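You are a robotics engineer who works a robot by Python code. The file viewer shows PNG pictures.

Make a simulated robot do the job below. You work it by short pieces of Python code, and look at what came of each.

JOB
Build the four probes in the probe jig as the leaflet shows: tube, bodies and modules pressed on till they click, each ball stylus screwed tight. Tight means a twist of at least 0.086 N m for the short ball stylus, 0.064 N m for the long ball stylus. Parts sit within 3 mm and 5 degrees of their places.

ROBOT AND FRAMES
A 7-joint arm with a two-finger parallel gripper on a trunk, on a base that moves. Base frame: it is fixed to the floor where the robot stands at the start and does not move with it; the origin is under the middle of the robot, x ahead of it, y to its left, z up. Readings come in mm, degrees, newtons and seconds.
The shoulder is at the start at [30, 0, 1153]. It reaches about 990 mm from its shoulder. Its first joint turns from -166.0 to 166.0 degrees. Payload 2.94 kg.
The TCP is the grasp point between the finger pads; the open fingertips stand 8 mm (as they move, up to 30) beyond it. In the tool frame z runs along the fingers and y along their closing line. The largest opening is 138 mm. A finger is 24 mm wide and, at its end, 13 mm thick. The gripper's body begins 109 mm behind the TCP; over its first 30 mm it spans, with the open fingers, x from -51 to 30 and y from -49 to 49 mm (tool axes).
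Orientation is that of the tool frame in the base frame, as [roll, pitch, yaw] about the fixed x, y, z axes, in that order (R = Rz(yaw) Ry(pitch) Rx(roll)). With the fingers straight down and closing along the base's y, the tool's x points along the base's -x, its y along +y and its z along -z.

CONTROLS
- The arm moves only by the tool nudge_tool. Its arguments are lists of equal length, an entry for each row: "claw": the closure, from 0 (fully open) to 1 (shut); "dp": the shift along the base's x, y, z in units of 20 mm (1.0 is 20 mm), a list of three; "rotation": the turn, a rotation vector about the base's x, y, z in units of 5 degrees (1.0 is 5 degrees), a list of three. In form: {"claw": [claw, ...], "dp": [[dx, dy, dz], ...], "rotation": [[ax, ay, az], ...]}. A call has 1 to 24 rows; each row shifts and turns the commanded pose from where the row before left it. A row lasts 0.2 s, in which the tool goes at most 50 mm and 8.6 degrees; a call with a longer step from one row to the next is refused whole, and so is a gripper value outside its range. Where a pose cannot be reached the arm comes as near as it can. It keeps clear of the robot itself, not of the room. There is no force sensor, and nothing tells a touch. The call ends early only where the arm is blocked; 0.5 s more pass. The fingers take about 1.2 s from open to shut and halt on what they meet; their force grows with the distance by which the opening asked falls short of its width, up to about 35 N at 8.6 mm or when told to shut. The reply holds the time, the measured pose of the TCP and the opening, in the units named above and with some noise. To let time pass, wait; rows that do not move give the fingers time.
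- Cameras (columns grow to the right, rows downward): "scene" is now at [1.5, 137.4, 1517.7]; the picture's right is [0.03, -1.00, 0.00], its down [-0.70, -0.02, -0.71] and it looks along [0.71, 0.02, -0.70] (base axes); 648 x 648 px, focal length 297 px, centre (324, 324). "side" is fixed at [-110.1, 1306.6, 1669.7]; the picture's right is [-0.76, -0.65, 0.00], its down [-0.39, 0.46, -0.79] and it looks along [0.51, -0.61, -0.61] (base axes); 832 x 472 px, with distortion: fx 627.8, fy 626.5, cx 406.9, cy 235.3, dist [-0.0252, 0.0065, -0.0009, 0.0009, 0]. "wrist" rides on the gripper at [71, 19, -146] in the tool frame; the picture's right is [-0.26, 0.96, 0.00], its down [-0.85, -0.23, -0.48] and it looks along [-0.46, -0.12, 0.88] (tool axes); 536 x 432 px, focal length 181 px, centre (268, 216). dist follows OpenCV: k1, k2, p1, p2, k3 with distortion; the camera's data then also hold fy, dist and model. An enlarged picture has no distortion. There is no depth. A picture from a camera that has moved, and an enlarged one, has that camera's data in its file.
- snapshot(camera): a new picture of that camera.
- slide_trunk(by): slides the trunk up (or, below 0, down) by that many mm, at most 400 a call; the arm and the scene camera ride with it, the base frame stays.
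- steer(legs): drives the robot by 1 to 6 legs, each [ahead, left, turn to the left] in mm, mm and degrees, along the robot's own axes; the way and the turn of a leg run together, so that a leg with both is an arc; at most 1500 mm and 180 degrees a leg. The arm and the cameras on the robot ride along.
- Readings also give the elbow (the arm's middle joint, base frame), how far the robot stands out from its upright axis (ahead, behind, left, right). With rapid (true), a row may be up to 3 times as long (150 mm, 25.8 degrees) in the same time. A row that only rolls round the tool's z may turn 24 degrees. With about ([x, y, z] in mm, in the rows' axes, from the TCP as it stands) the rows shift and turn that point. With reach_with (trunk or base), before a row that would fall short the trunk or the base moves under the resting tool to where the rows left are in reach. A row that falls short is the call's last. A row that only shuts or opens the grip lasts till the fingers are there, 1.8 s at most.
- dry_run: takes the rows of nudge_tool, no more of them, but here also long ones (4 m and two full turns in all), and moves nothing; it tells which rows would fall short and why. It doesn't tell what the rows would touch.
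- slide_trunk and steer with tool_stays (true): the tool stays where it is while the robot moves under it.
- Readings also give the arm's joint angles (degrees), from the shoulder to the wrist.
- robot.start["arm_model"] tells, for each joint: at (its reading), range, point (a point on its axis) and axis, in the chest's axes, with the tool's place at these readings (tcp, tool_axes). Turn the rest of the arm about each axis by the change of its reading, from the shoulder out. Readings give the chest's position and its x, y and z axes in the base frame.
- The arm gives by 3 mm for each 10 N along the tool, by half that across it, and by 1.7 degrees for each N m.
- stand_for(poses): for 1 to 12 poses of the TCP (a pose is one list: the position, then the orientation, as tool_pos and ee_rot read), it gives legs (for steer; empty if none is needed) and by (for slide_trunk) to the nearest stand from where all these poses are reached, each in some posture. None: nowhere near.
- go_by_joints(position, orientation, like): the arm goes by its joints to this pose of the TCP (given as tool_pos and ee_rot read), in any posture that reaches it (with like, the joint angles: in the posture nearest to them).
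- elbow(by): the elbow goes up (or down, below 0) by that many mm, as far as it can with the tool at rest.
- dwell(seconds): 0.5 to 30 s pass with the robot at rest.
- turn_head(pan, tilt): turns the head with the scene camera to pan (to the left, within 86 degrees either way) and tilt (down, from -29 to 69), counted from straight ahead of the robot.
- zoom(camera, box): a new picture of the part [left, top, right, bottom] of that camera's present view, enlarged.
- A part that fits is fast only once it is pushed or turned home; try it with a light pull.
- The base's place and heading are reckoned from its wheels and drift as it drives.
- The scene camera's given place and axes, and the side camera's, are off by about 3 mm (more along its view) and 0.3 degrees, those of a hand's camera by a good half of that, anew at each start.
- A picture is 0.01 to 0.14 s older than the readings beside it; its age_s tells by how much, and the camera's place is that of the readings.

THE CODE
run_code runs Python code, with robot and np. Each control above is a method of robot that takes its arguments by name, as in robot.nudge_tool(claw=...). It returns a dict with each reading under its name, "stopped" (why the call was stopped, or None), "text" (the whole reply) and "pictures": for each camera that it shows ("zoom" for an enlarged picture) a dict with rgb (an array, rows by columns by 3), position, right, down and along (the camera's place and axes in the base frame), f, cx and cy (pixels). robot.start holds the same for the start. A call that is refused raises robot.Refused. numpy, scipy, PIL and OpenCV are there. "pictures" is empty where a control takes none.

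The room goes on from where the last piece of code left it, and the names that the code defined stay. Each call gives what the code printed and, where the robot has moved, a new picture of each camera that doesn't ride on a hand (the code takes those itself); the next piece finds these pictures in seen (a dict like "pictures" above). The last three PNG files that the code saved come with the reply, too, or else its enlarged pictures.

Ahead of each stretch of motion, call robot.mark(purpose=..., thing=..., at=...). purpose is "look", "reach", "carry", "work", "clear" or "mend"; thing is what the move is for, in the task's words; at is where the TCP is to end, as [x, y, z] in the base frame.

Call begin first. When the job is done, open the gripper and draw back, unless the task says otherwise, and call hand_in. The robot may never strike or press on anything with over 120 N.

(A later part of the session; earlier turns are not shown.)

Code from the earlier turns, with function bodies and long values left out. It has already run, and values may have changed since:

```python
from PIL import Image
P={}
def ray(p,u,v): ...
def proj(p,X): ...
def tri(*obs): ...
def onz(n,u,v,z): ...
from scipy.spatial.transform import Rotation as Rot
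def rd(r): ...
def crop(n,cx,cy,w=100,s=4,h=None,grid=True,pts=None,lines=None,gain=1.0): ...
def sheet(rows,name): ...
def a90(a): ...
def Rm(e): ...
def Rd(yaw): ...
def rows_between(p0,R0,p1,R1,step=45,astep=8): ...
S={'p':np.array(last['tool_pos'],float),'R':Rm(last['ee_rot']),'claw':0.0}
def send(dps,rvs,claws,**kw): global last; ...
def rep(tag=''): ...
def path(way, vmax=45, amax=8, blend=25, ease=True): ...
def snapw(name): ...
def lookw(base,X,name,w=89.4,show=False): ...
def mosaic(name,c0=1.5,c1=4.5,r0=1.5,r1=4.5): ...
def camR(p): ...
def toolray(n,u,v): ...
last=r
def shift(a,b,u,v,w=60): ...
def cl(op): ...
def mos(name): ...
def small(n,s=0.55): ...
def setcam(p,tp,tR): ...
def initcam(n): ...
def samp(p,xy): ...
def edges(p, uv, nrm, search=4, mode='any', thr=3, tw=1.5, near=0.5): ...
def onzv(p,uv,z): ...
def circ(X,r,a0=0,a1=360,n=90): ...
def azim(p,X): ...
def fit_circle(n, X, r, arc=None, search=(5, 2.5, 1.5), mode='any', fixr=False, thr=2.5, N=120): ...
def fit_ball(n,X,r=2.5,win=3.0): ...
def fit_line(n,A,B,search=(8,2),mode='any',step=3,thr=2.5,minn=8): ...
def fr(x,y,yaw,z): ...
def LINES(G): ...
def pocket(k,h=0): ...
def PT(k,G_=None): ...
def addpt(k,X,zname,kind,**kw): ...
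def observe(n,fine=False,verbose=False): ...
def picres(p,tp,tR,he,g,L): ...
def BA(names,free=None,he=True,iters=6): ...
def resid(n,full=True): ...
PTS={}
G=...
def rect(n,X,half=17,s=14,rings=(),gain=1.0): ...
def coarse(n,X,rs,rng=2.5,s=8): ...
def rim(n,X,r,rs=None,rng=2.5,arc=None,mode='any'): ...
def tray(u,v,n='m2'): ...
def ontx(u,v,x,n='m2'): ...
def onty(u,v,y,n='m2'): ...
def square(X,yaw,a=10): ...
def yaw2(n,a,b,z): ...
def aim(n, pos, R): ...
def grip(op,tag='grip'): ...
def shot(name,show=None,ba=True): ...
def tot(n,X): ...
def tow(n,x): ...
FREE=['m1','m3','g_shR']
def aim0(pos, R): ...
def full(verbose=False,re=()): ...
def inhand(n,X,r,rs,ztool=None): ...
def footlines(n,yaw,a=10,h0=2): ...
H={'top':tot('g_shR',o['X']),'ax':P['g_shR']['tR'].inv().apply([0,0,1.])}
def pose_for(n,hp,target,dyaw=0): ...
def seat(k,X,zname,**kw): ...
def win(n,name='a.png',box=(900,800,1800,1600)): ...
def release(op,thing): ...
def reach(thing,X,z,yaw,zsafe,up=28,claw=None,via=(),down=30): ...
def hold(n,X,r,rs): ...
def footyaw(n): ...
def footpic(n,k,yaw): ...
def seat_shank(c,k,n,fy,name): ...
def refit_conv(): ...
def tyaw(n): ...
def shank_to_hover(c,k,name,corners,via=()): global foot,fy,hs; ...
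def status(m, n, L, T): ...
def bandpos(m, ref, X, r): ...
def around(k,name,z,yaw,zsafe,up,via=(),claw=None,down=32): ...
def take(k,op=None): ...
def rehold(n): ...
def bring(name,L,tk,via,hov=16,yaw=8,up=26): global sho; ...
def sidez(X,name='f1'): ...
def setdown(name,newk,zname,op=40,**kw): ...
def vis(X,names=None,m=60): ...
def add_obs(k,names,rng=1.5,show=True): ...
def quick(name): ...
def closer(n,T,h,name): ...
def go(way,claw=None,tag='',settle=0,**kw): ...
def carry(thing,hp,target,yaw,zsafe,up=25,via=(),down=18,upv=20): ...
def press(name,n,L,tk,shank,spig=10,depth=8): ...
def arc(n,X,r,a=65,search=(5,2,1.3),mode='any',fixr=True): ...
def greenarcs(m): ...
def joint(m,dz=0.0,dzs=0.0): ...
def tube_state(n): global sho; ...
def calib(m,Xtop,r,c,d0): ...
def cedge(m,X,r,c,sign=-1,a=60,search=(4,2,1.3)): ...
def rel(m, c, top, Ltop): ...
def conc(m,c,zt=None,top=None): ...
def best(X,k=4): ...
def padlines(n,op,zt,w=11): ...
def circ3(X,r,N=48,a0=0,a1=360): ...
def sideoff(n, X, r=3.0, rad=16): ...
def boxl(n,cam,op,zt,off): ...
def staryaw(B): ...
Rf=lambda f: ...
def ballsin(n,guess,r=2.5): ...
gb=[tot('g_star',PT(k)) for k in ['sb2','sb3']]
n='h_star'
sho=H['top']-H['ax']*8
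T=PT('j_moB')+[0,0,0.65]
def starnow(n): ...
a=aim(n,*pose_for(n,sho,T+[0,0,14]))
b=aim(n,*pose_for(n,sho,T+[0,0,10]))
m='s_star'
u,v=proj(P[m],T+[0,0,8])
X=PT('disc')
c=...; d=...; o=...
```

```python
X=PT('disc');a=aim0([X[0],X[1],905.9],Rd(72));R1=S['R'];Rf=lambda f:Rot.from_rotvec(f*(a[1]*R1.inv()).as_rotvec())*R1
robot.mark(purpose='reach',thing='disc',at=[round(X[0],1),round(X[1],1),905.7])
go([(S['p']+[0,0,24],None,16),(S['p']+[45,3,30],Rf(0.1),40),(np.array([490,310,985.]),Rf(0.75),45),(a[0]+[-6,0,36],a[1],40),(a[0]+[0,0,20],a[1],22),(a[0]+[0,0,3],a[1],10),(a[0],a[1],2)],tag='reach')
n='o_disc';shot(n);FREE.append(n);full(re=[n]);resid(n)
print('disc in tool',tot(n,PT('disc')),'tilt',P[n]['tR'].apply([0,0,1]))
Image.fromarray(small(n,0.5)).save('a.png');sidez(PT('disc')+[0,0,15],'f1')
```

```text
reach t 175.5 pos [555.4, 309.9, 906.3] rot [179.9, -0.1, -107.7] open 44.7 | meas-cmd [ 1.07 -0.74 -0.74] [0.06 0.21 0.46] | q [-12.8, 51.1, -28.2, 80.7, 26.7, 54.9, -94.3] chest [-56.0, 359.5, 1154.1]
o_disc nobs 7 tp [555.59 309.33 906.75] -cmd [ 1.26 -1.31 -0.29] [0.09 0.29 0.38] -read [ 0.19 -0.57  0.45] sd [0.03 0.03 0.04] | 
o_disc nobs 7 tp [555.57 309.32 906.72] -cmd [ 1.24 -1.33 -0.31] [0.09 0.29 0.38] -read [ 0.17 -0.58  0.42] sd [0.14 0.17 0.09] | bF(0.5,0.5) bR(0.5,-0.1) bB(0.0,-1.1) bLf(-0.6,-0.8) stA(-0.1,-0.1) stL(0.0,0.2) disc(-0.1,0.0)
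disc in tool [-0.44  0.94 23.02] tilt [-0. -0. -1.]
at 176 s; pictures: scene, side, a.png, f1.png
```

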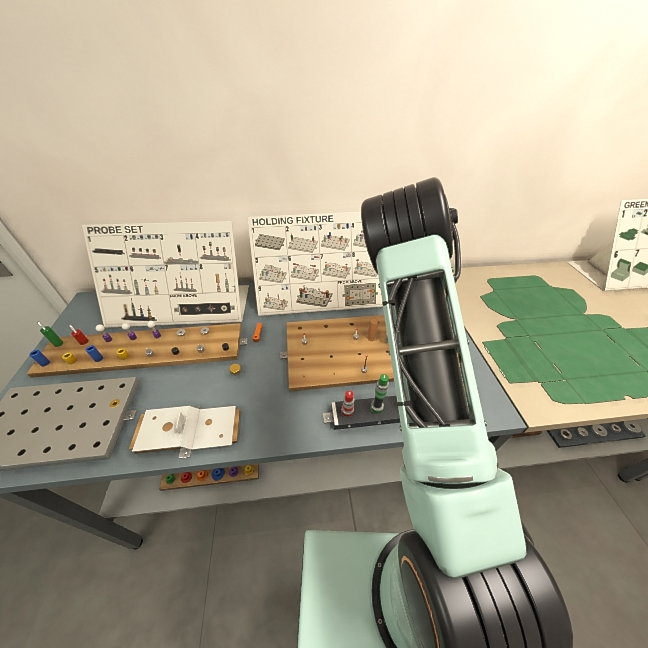

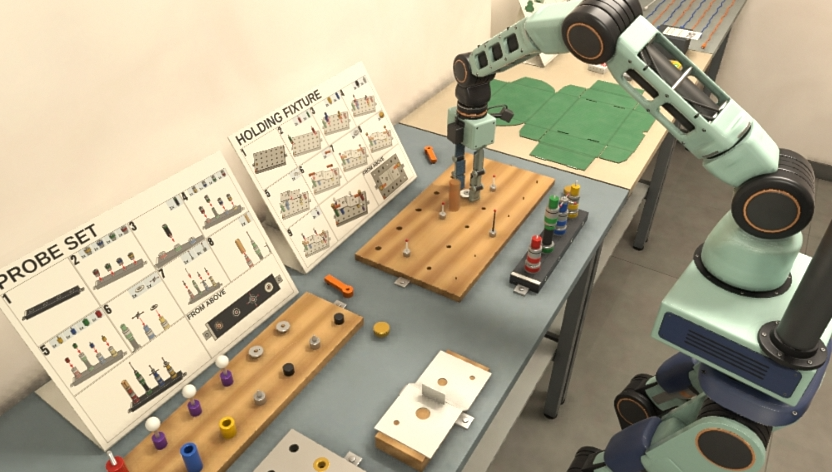

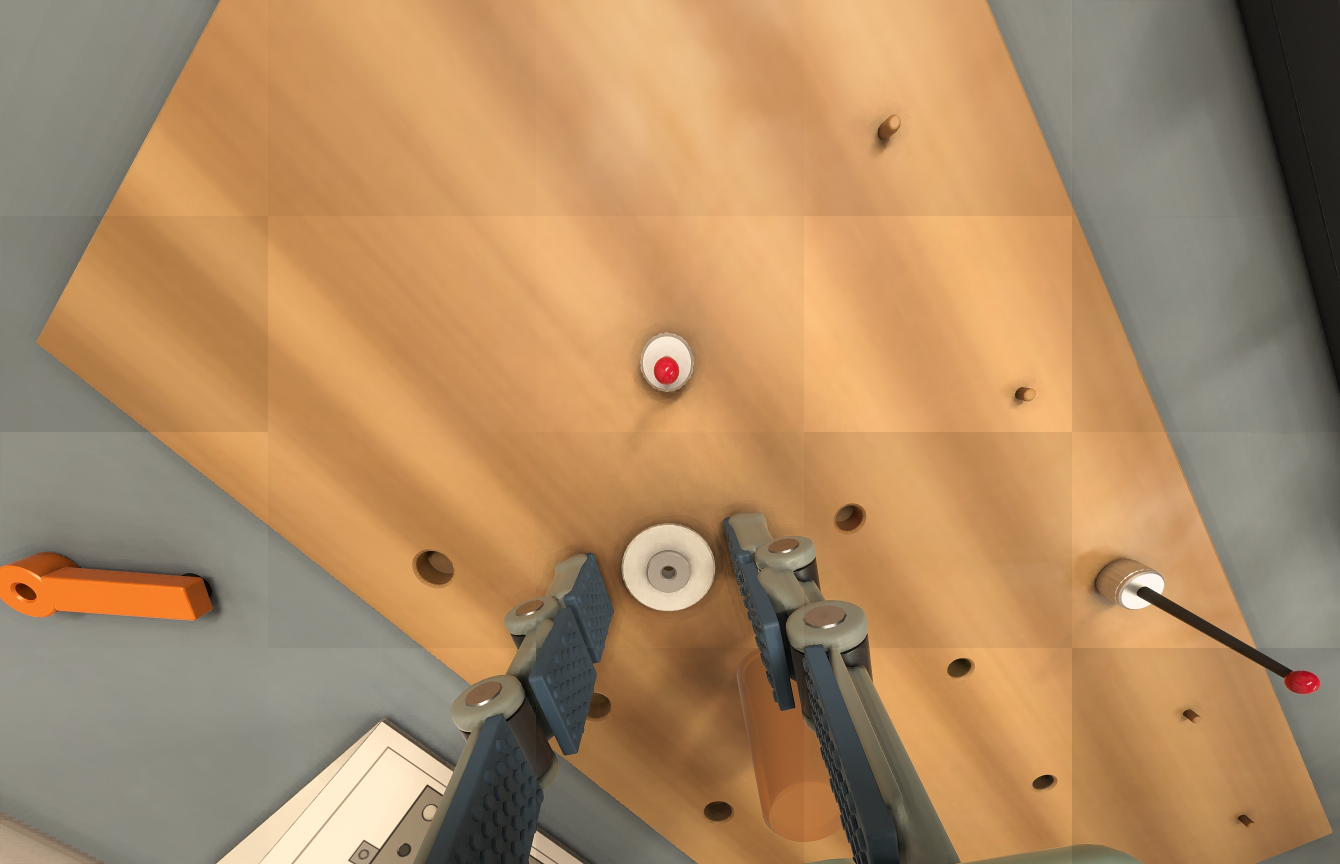

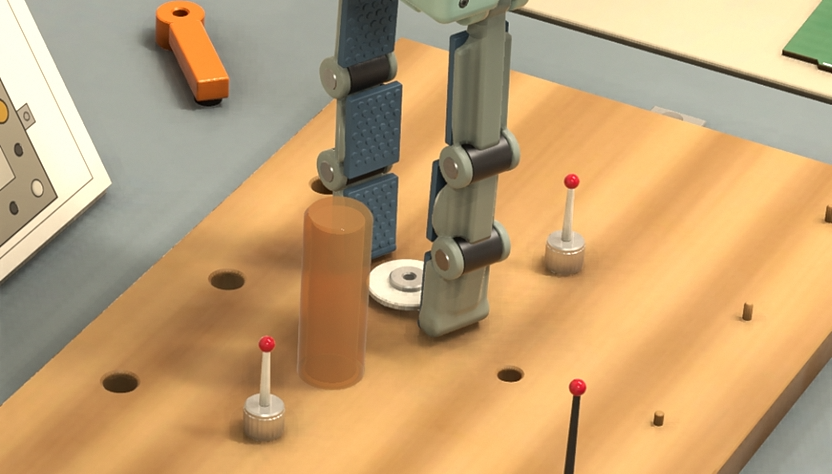

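```python
CEN=np.array([-0.55,0.15,0])
def centre(n,X,z,yaw=None,v=1.3):
    p=P[n];zt=p['tR'].apply([0,0,1.]);R=Rot.from_rotvec(np.cross(zt,[0,0,-1]))*p['tR']
    pos=np.array([X[0],X[1],z])-R.apply(CEN);a=aim(n,pos,R);go([(*a,v)],tag='centre')
centre('o_disc',PT('disc'),905.55)
take('disc',25.5)
g='g_disc';u,v=proj(P[g],tow(g,H['top']));print(P[g]['tp'])
od=fit_circle(g,tow(g,H['top']-H['ax']*3.15),15.95,search=(4,2,1.3),fixr=True);print('outer',tot(g,od['X']),od['frac'])
sheet([[crop(g,u,v,400,2.5)]],'a.png');sidez(PT('disc')+[0,0,15],'f1')
```

```text
centre t 176.1 pos [555.6, 310.1, 905.5] rot [179.9, -0.1, -107.7] open 44.7 | meas-cmd [ 2.14 -0.67 -0.36] [0.03 0.41 0.46] | q [-13.0, 51.1, -28.1, 81.1, 26.7, 54.6, -94.2] chest [-56.1, 359.5, 1154.1]
grip t 177.2 pos [555.5, 310.1, 905.4] rot [-180.0, -0.1, -107.7] open 32.1 | meas-cmd [ 2.04 -0.67 -0.46] [-0.    0.32  0.46] | q [-13.0, 51.0, -28.1, 81.2, 26.7, 54.4, -94.3] chest [-56.2, 359.5, 1154.1]
g_disc nobs 5 tp [554.55 310.37 905.37] -cmd [ 1.1  -0.39 -0.5 ] [0.03 0.32 0.4 ] -read [-0.95  0.27 -0.03] sd [0.04 0.04 0.07] | 
g_disc rim r 2.865 0.94 tool [ 0.21  0.14 21.67]
moved by [-0.38  0.12  0.  ]
[554.63 310.33 905.38]
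outer [ 0.23  0.15 24.82] 0.7983193277310925
at 177 s; pictures: scene, side, a.png, f1.png
```

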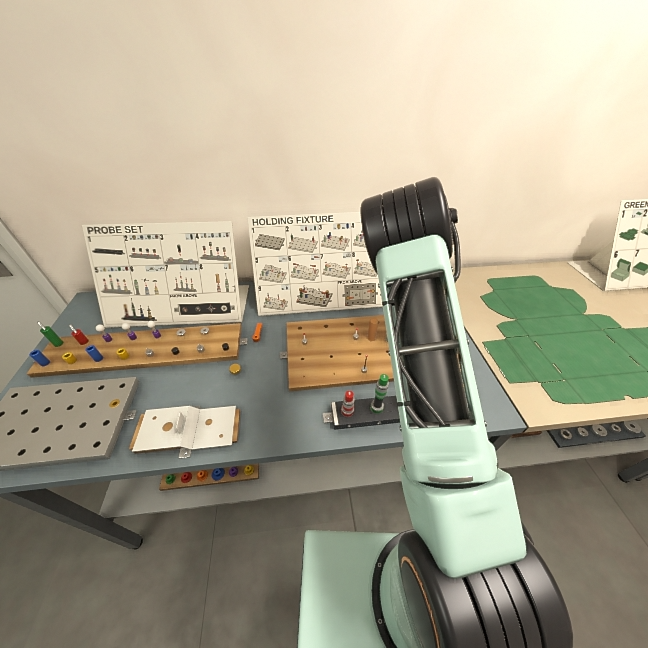

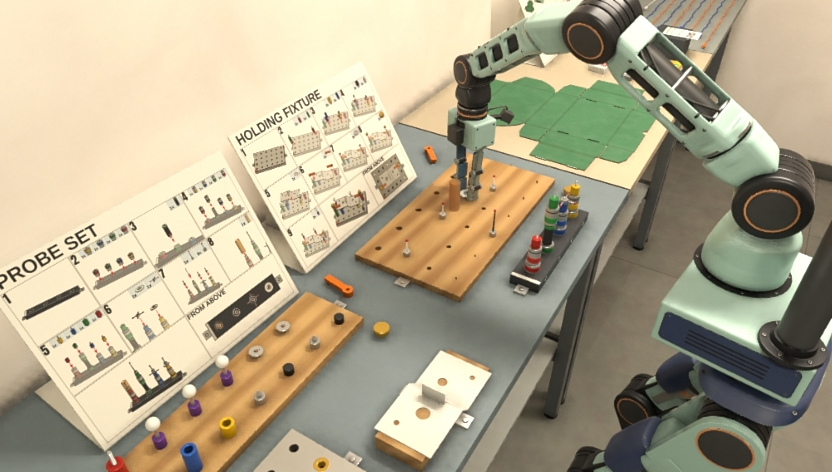

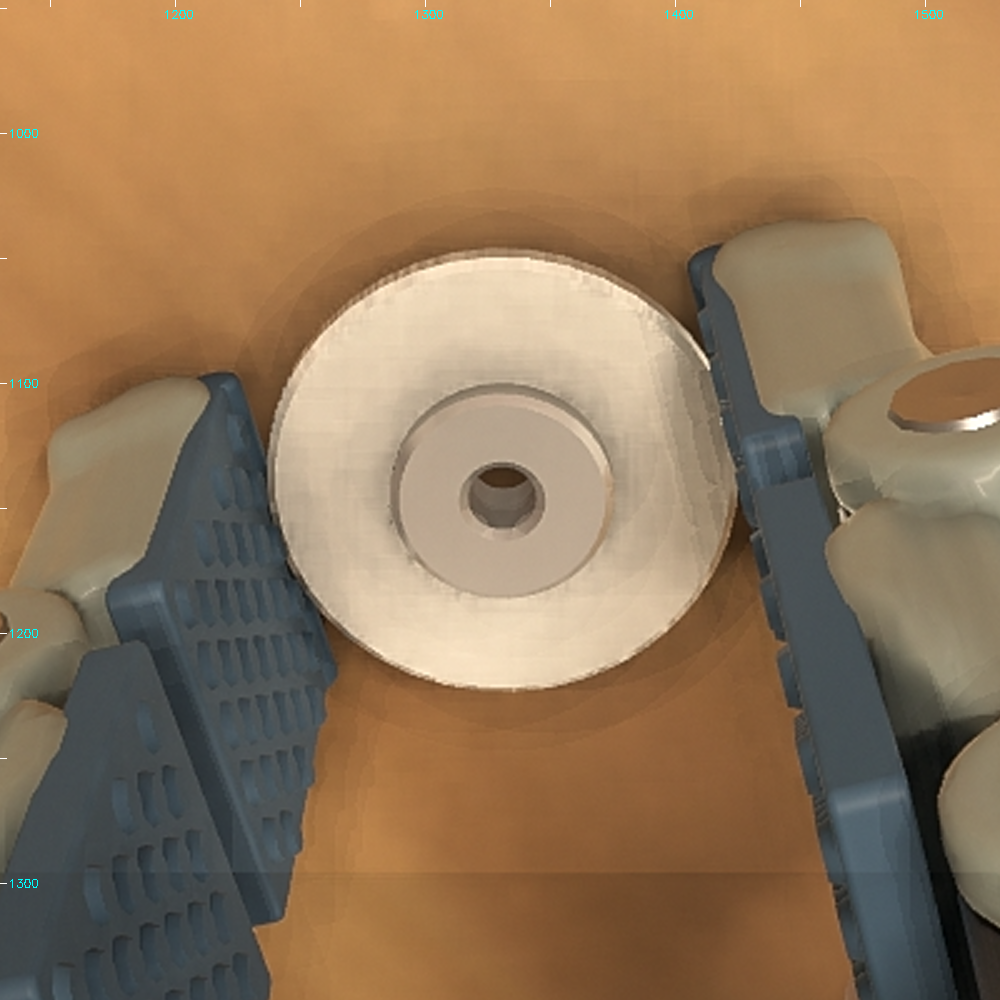

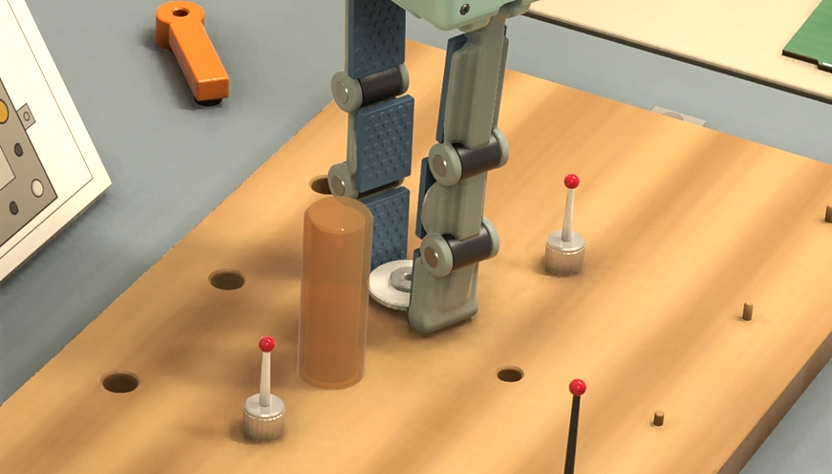

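```python
def yawof(R): y=R.apply([0,1.,0]);return np.degrees(np.arctan2(-y[0],y[1]))
def aim0(pos,R):
    # expected command offset, from the pictures taken in free air nearby, at a like turn of the hand
    w=np.array([1/(np.linalg.norm(P[n]['tp']-pos)+1.5*np.degrees((P[n]['tR']*R.inv()).magnitude())+30)**3 for n in FREE]);w/=w.sum()
    e=sum(wi*(P[n]['cp']-P[n]['tp']) for wi,n in zip(w,FREE));er=sum(wi*(P[n]['cR']*P[n]['tR'].inv()).as_rotvec() for wi,n in zip(w,FREE))
    return np.array(pos,float)+e,Rot.from_rotvec(er)*R
sho=H['top']-H['ax']*8
T=PT('j_moY')+[0,0,0.65]
carry('disc',sho,T+[0,0,17],90,0,up=14,upv=7,via=[(546,307,955),(490,290,1002),(400,262,1024)],down=16)
n='h_disc';shot(n);FREE.append(n);full(re=[n]);resid(n)
rehold(n);sho=H['top']-H['ax']*8;T=PT('j_moY')+[0,0,0.65]
od=fit_circle(n,tow(n,H['top']-H['ax']*3.15),15.95,search=(4,2,1.3),fixr=True);print('outer',tot(n,od['X']),od['frac'],od['rms'])
print('hub bottom',tow(n,sho),'target',T,'off',tow(n,sho)-T)
Image.fromarray(small(n,0.5)).save('a.png');u,v=proj(P[n],tow(n,sho));sheet([[crop(n,u,v,400,2.5)]],'b.png');sidez(T,'f1')
```

```text
carry t 180.5 pos [330.7, 241.0, 1005.8] rot [-179.9, -0.1, -89.9] open 32.1 | meas-cmd [ 0.27 -0.09 -0.83] [-0.    0.14  0.24] | q [-13.9, 13.3, -35.4, 123.5, 10.6, 45.9, -118.4] chest [-56.0, 359.5, 1153.8]
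h_disc nobs 11 tp [ 331.24  240.19 1006.03] -cmd [ 0.81 -0.9  -0.59] [0.01 0.18 0.15] -read [ 0.54 -0.81  0.23] sd [0.09 0.13 0.16] | 
h_disc nobs 11 tp [ 331.16  240.28 1006.03] -cmd [ 0.73 -0.81 -0.59] [0.01 0.18 0.15] -read [ 0.46 -0.72  0.23] sd [0.18 0.19 0.17] | bF(0.0,-0.2) bR(0.0,-0.3) bB(0.3,0.1) jF(-1.1,-1.2) jB(1.0,0.4) jR(0.1,-0.5) sF(-0.1,0.4) sB(-0.2,0.2) stA(0.1,-0.0) stB(-0.2,0.0) stL(-0.1,0.1)
g_disc rim r 2.865 0.94 tool [ 0.3   0.15 21.66]
h_disc rim r 2.864 0.97 tool [ 0.34  0.15 21.66]
outer [ 0.32  0.16 24.81] 0.7983193277310925 0.2463627828270131
hub bottom [331.05 239.95 976.37] target [330.6  240.25 958.98] off [ 0.44 -0.31 17.39]
at 181 s; pictures: scene, side, a.png, b.png, f1.png
```

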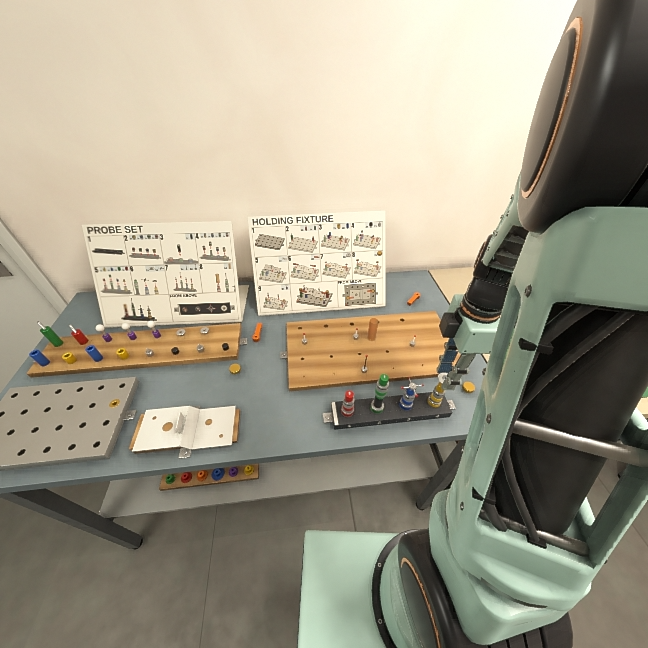

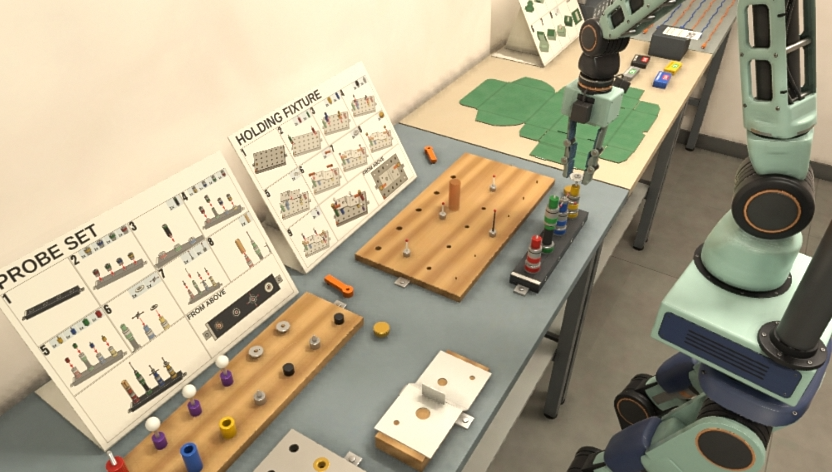

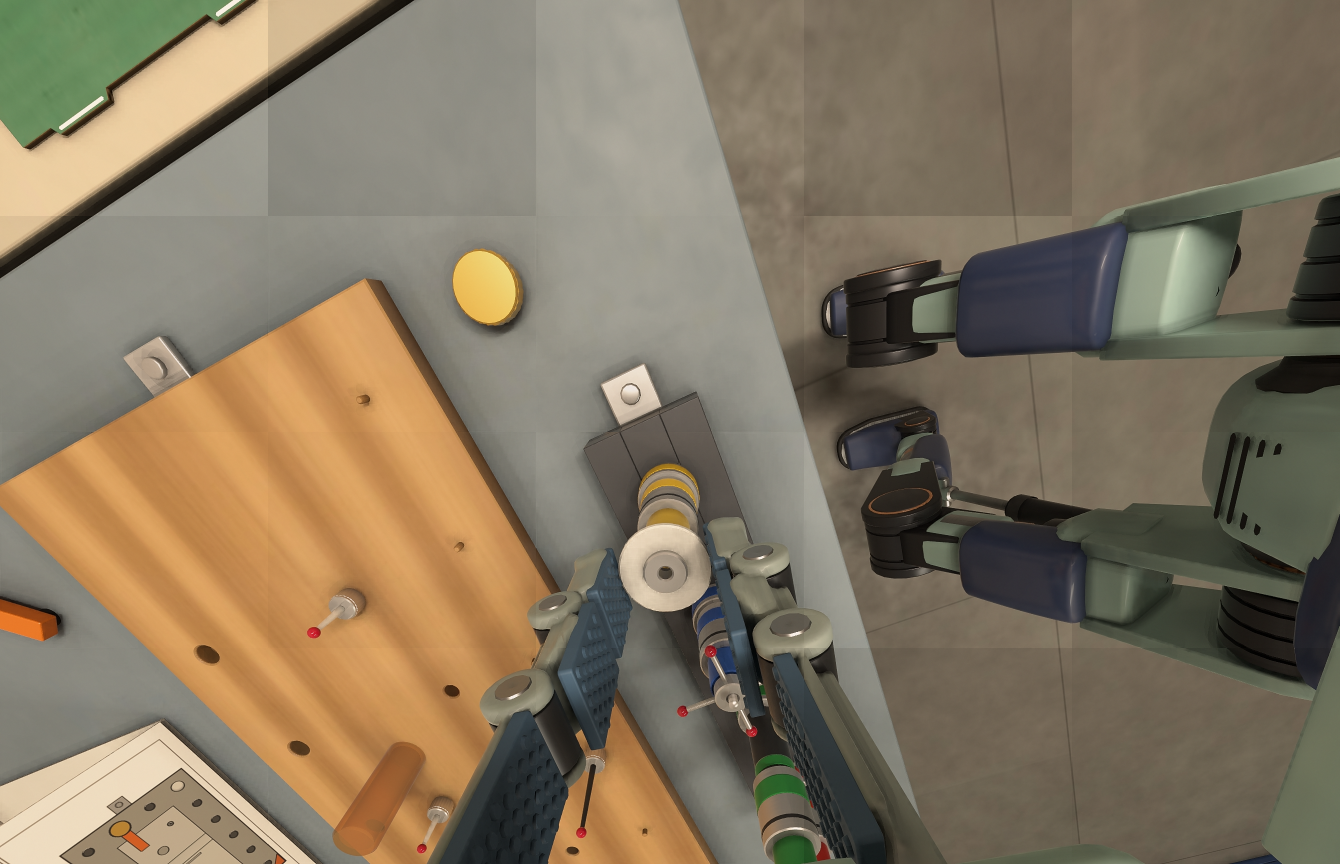

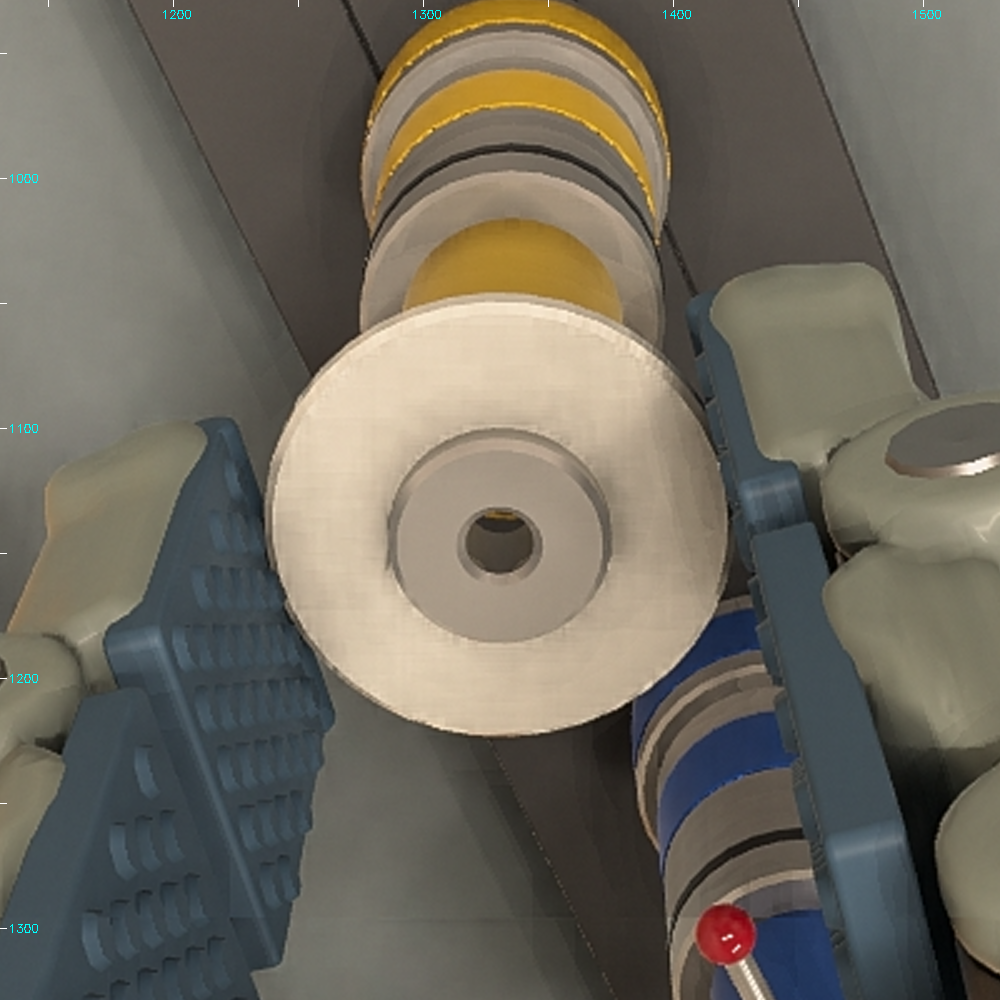

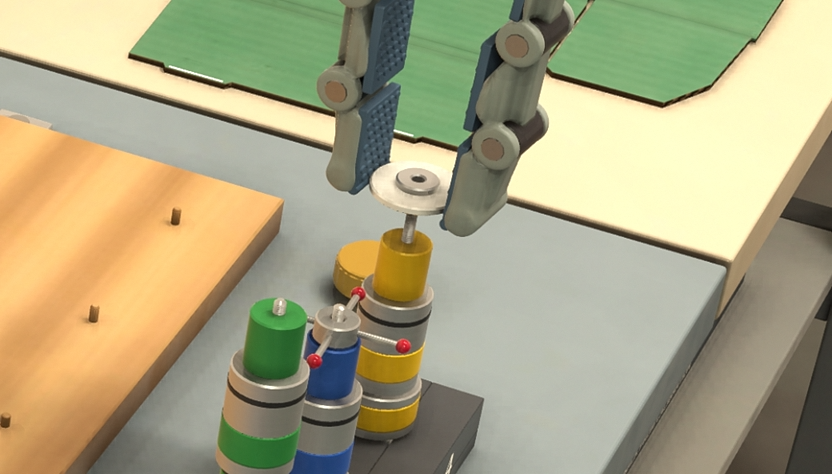

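```python
T2=T+[-0.1,0.1,0]
a=aim(n,*pose_for(n,sho,T2+[0,0,14]));b=aim(n,*pose_for(n,sho,T2+[0,0,10]));c=aim(n,*pose_for(n,sho,T2+[0,0,2]));d=aim(n,*pose_for(n,sho,T2+[0,0,-0.4]))
robot.mark(purpose='carry',thing='disc',at=d[0].round(1).tolist())
go([(*a,2.4),(*b,2),(*c,4),(*d,2)],tag='lower');PTS['j_moY']['on']=False
m='p_disc';shot(m);o=inhand(m,tow(m,H['top']),2.9,[2.9,6.8]);print('off',tow(m,sho)-T)
od=fit_circle(m,tow(m,H['top']-H['ax']*3.15),15.95,search=(4,2,1.3),fixr=True);print('outer',tot(m,od['X']),od['frac'],od['rms'])
u,v=proj(P[m],tow(m,sho));sheet([[crop(m,u,v,400,2.5)]],'b.png');sidez(T,'f1')
```

```text
lower t 182.3 pos [331.7, 241.5, 988.3] rot [-179.9, -0.1, -89.9] open 32.1 | meas-cmd [ 1.77  0.   -0.54] [-0.01  0.05  0.24] | q [-12.7, 15.4, -34.3, 124.5, 12.6, 43.1, -119.9] chest [-56.0, 359.5, 1153.8]
p_disc nobs 9 tp [331.61 241.05 988.57] -cmd [ 1.68 -0.45 -0.27] [0.   0.07 0.16] -read [-0.09 -0.45  0.27] sd [0.09 0.14 0.2 ] | 
p_disc rim r 2.884 0.8 tool [ 0.34  0.16 21.66]
off [ 0.91  0.45 -0.07]
outer [ 0.32  0.16 24.81] 0.7899159663865546 0.21948885011063646
at 182 s; pictures: scene, side, b.png, f1.png
```

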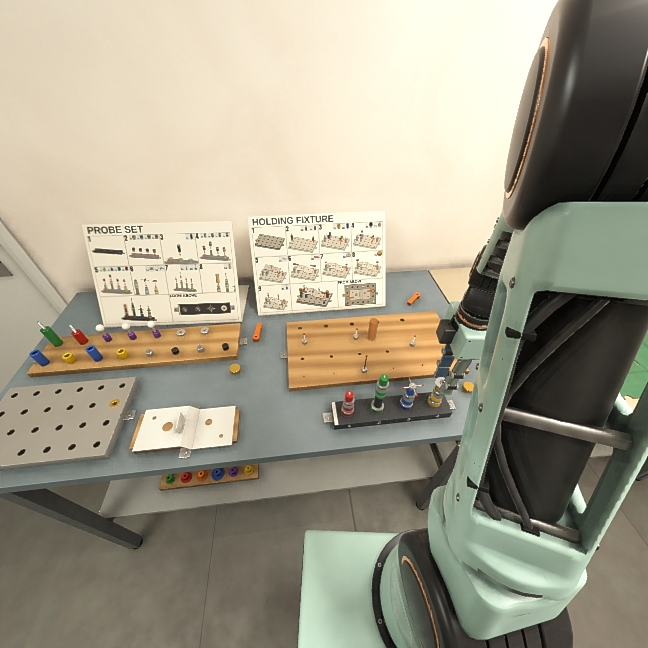

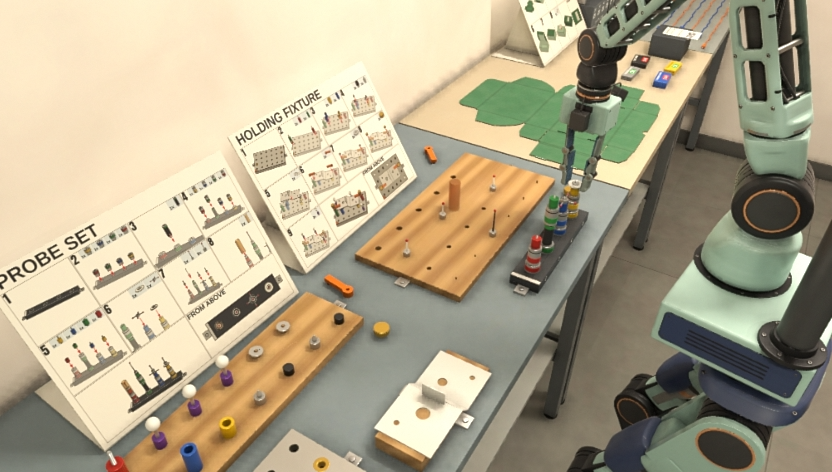

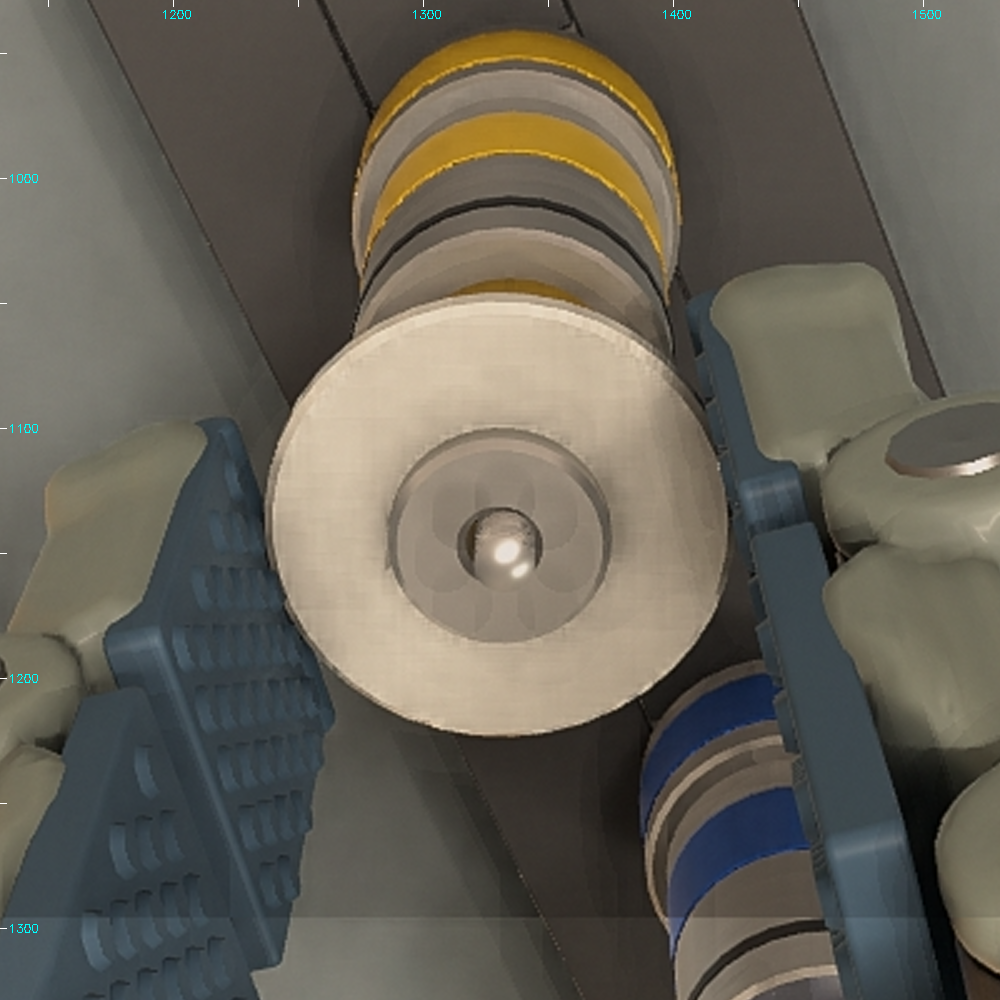

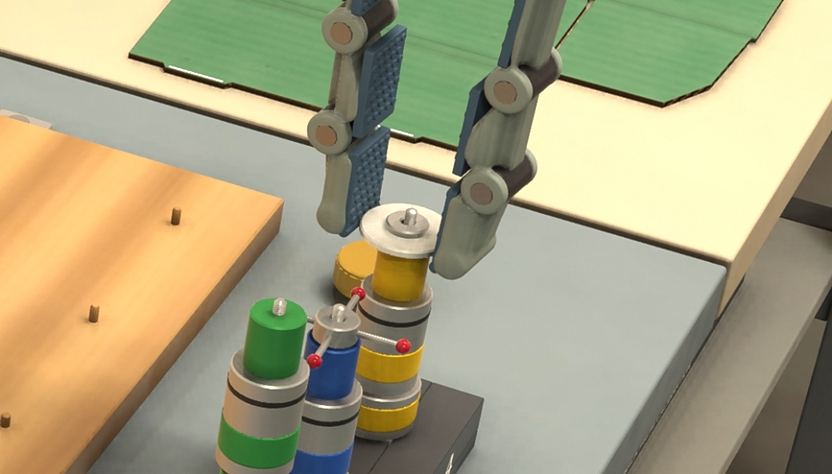

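```python
release(42,'disc')
m='s_disc';shot(m)
od=fit_circle(m,T+[0,0,8-3.15],15.95,search=(8,3,1.3),fixr=True);print('disc',od['X'],od['frac'],'T',T)
rows=[]
for k,ns in [('stA',['o_disc','h_disc','o_tube','o_moR']),('stB',['o_boY','o_star','o_boG','o_moG']),('stL',['o_disc','o_moG','o_moR','h_star'])]:
    X=PT(k).copy();X[2]=885.7;row=[]
    for n_ in ns:
        o=fit_circle(n_,X,6.4,search=(10,3,1.5),mode='any')
        c=P[n_]['position'];d=(X-c)[:2]/(c[2]-X[2]);e=(o['X']-X)[:2]
        print(k,n_,np.round(e,2),round(o['r'],2),round(o['frac'],2),'z',round(X[2]+float(e@d/(d@d)),2),np.round(d,2))
        L=[proj(P[n_],circ3(X,6.4)),proj(P[n_],circ3([X[0],X[1],875.7],7))]
        row.append(crop(n_,*proj(P[n_],X-[0,0,3]),190,2,lines=L,grid=False))
    rows.append(row)
sheet(rows,'a.png')
```

```text
release t 182.9 pos [331.6, 241.6, 988.3] rot [-179.9, -0.1, -89.9] open 41.9 | meas-cmd [ 1.67  0.1  -0.54] [-0.01  0.05  0.24] | q [-12.8, 15.4, -34.3, 124.5, 12.6, 43.1, -119.9] chest [-56.0, 359.5, 1153.8]
s_disc nobs 9 tp [331.61 241.14 988.54] -cmd [ 1.68 -0.35 -0.29] [-0.01  0.07  0.15] -read [ 0.01 -0.46  0.24] sd [0.09 0.13 0.2 ] | 
disc [330.98 240.54 963.83] 0.865546218487395 T [330.6  240.25 958.98]
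stA o_disc [0.06 0.08] 6.67 1.0 z 887.37 [0.04 0.05]
stA h_disc [0.65 0.18] 7.49 0.72 z 886.48 [0.79 0.33]
stA o_tube [-0.35 -0.27] 6.69 0.86 z 887.81 [-0.17 -0.12]
stA o_moR [ 0.72 -0.65] 7.16 0.68 z 886.94 [ 0.59 -0.5 ]
stB o_boY [ 0.16 -0.22] 6.66 0.87 z 887.66 [ 0.08 -0.11]
stB o_star [ 1.04 -0.74] 6.67 0.91 z 887.73 [ 0.51 -0.37]
stB o_boG [0.3  0.32] 7.1 0.7 z 886.69 [0.01 0.34]
stB o_moG [ 1.04 -0.01] 7.2 0.76 z 887.03 [ 0.78 -0.02]
stL o_disc [-0.29  0.37] 7.35 0.68 z 886.13 [-0.54  0.92]
stL o_moG [ 0.11 -0.22] 6.67 0.96 z 887.44 [ 0.08 -0.12]
stL o_moR [0.32 0.4 ] 7.11 0.67 z 886.82 [0.02 0.37]
stL h_star [0.55 0.54] 7.51 0.68 z 886.66 [0.61 0.52]
at 183 s; pictures: scene, side, a.png
```

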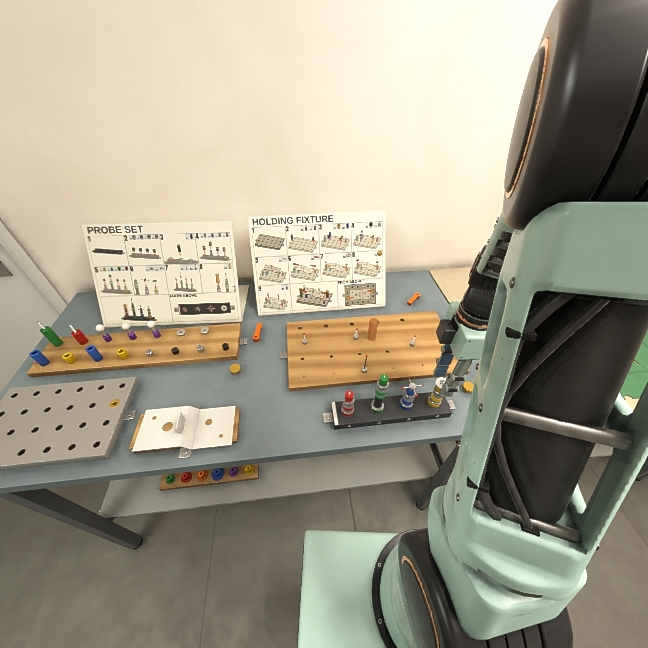

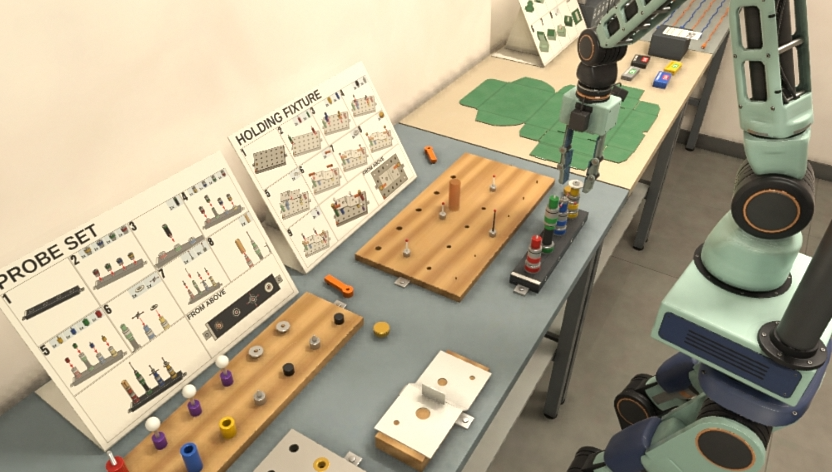

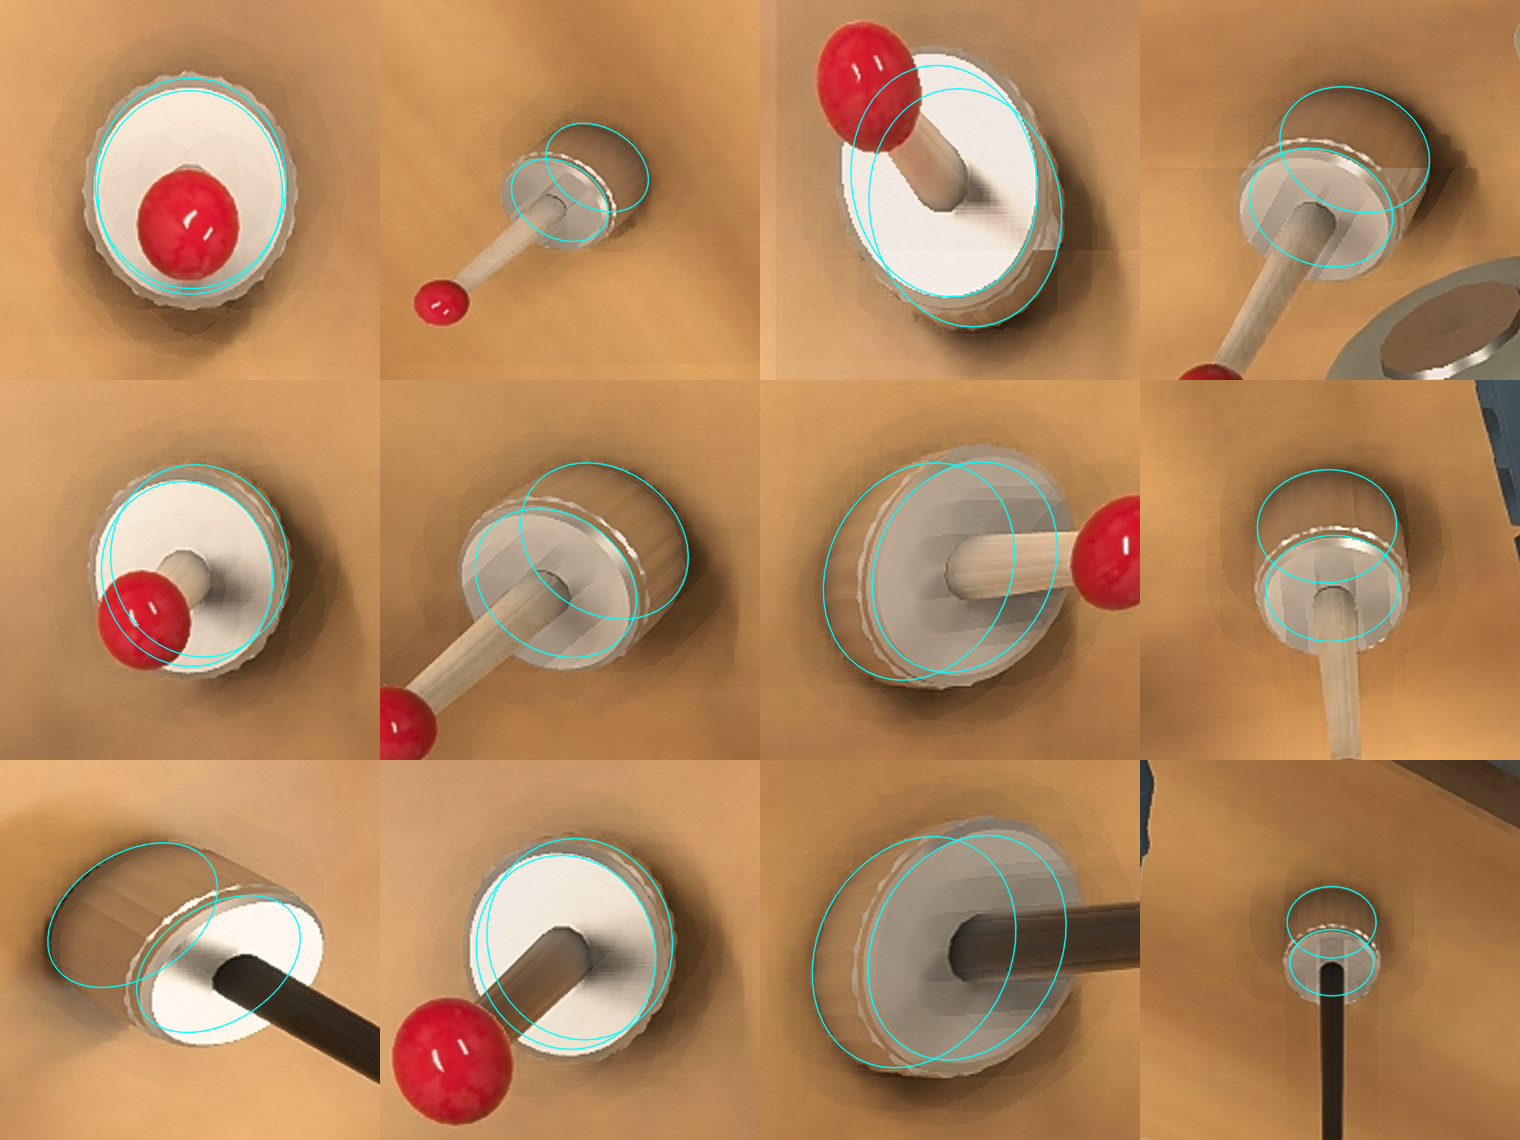

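```python
print(robot.start['arm_model']);print(last['text'])
late=['o_star','g_star','h_star','p_star','s_star','o_disc','g_disc','h_disc','p_disc','s_disc','t5']
row=[]
for k in ['moR','moG','moB','moY','boR','boG','boY','boB','tube']:
    X=PT(k).copy();X[2]=875.7
    b=sorted(vis(X,['o_star','o_disc','h_star'],80),key=lambda t:np.linalg.norm(P[t[0]]['position']-X))
    if not b: continue
    n_,u,v=b[0]
    for r0 in (4.8,6.0,):
        o=fit_circle(n_,X,r0,search=(5,2.5,1.5))
        if o: print(k,n_,r0,(o['X']-X).round(2),round(o['r'],2),round(o['frac'],2))
    row.append(crop(n_,u,v,130,2.4,lines=[proj(P[n_],circ3(X,5))],grid=False))
sheet([row[:5],row[5:]],'a.png')
```

```text
{'at': [-100.38, -6.71, -22.99, 112.21, -2.66, 73.27, 78.28], 'range': [[-164.0, 164.0], [-84.0, 118.0], [-147.0, 147.0], [2.0, 147.0], [-164.0, 164.0], [-115.0, 115.0], [-172.0, 172.0]], 'point': [[30.0, 0.0, -140.0], [30.0, 0.0, 0.0], [32.3, -12.4, 107.3], [45.1, -8.2, 361.2], [70.4, 106.1, 363.1], [116.9, 330.1, 297.5], [117.0, 331.0, 227.5]], 'axis': [[0.0, 0.0, -1.0], [-0.9836, -0.1801, 0.0], [0.021, -0.1148, 0.9932], [-0.9754, 0.2157, 0.0456], [0.1952, 0.9411, -0.2759], [-0.9791, 0.2034, 0.0009], [0.0016, 0.0124, -0.9999]], 'slides': [False, False, False, False, False, False, False], 'tcp': [117.3, 333.5, 25.5], 'tool_axes': [[-1.0, 0.0003, -0.0016], [0.0003, 0.9999, 0.0124], [0.0016, 0.0124, -0.9999]]}
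t: 182.9
tool_pos: [331.6, 241.6, 988.3]
ee_rot: [-179.9, -0.1, -89.9]
opening: 41.9
joint angles: [-12.8, 15.4, -34.3, 124.5, 12.6, 43.1, -119.9]
elbow: [97.1, 369.3, 1493.1]
joints allow a turn about the tool's z of: [340.0, -60.0]
trunk travel left (down, up): [-373.0, 81.0]
robot x, y, heading: [-56.1, 361.0, -0.3]
stands out: [440.0, 283.0, 283.0, 283.0]
chest position: [-56.0, 359.5, 1153.8]
chest axes: [[1.0, -0.0028, 0.0], [0.0028, 1.0, 0.0], [0.0, 0.0, 1.0]]
head pan, tilt: [1.7, 44.7]
moR o_disc 4.8 [ 0.06 -0.5   0.  ] 4.46 0.97
moR o_disc 6.0 [-0.03 -0.04  0.  ] 5.47 1.0
moG o_star 4.8 [-0.17  0.37  0.  ] 4.45 1.0
moG o_star 6.0 [-0.02  0.    0.  ] 5.47 1.0
moB o_star 4.8 [-0.1  -0.04  0.  ] 4.45 1.0
moB o_star 6.0 [-0.02  0.01  0.  ] 5.47 1.0
moY o_star 4.8 [-0.06 -0.47  0.  ] 4.45 0.99
moY o_star 6.0 [-0.04  0.02  0.  ] 5.48 1.0
boR o_star 4.8 [-0.7 -0.1  0. ] 6.43 1.0
boR o_star 6.0 [-0.7 -0.1  0. ] 6.43 1.0
boG o_disc 4.8 [-0.65  0.54  0.  ] 5.43 0.36
boG o_disc 6.0 [-0.59 -0.51  0.  ] 6.42 0.63
boY o_star 4.8 [ 0.67 -0.16  0.  ] 4.95 0.26
boY o_star 6.0 [-0.83  0.32  0.  ] 6.43 1.0
boB o_star 4.8 [-0.09 -0.56  0.  ] 4.98 0.23
boB o_star 6.0 [-0.2  -0.36  0.  ] 5.22 0.16
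tube o_disc 4.8 [0.51 0.5  0.  ] 5.17 0.27
tube o_disc 6.0 [-0.67 -0.09  0.  ] 6.43 1.0
at 183 s; pictures: a.png
```

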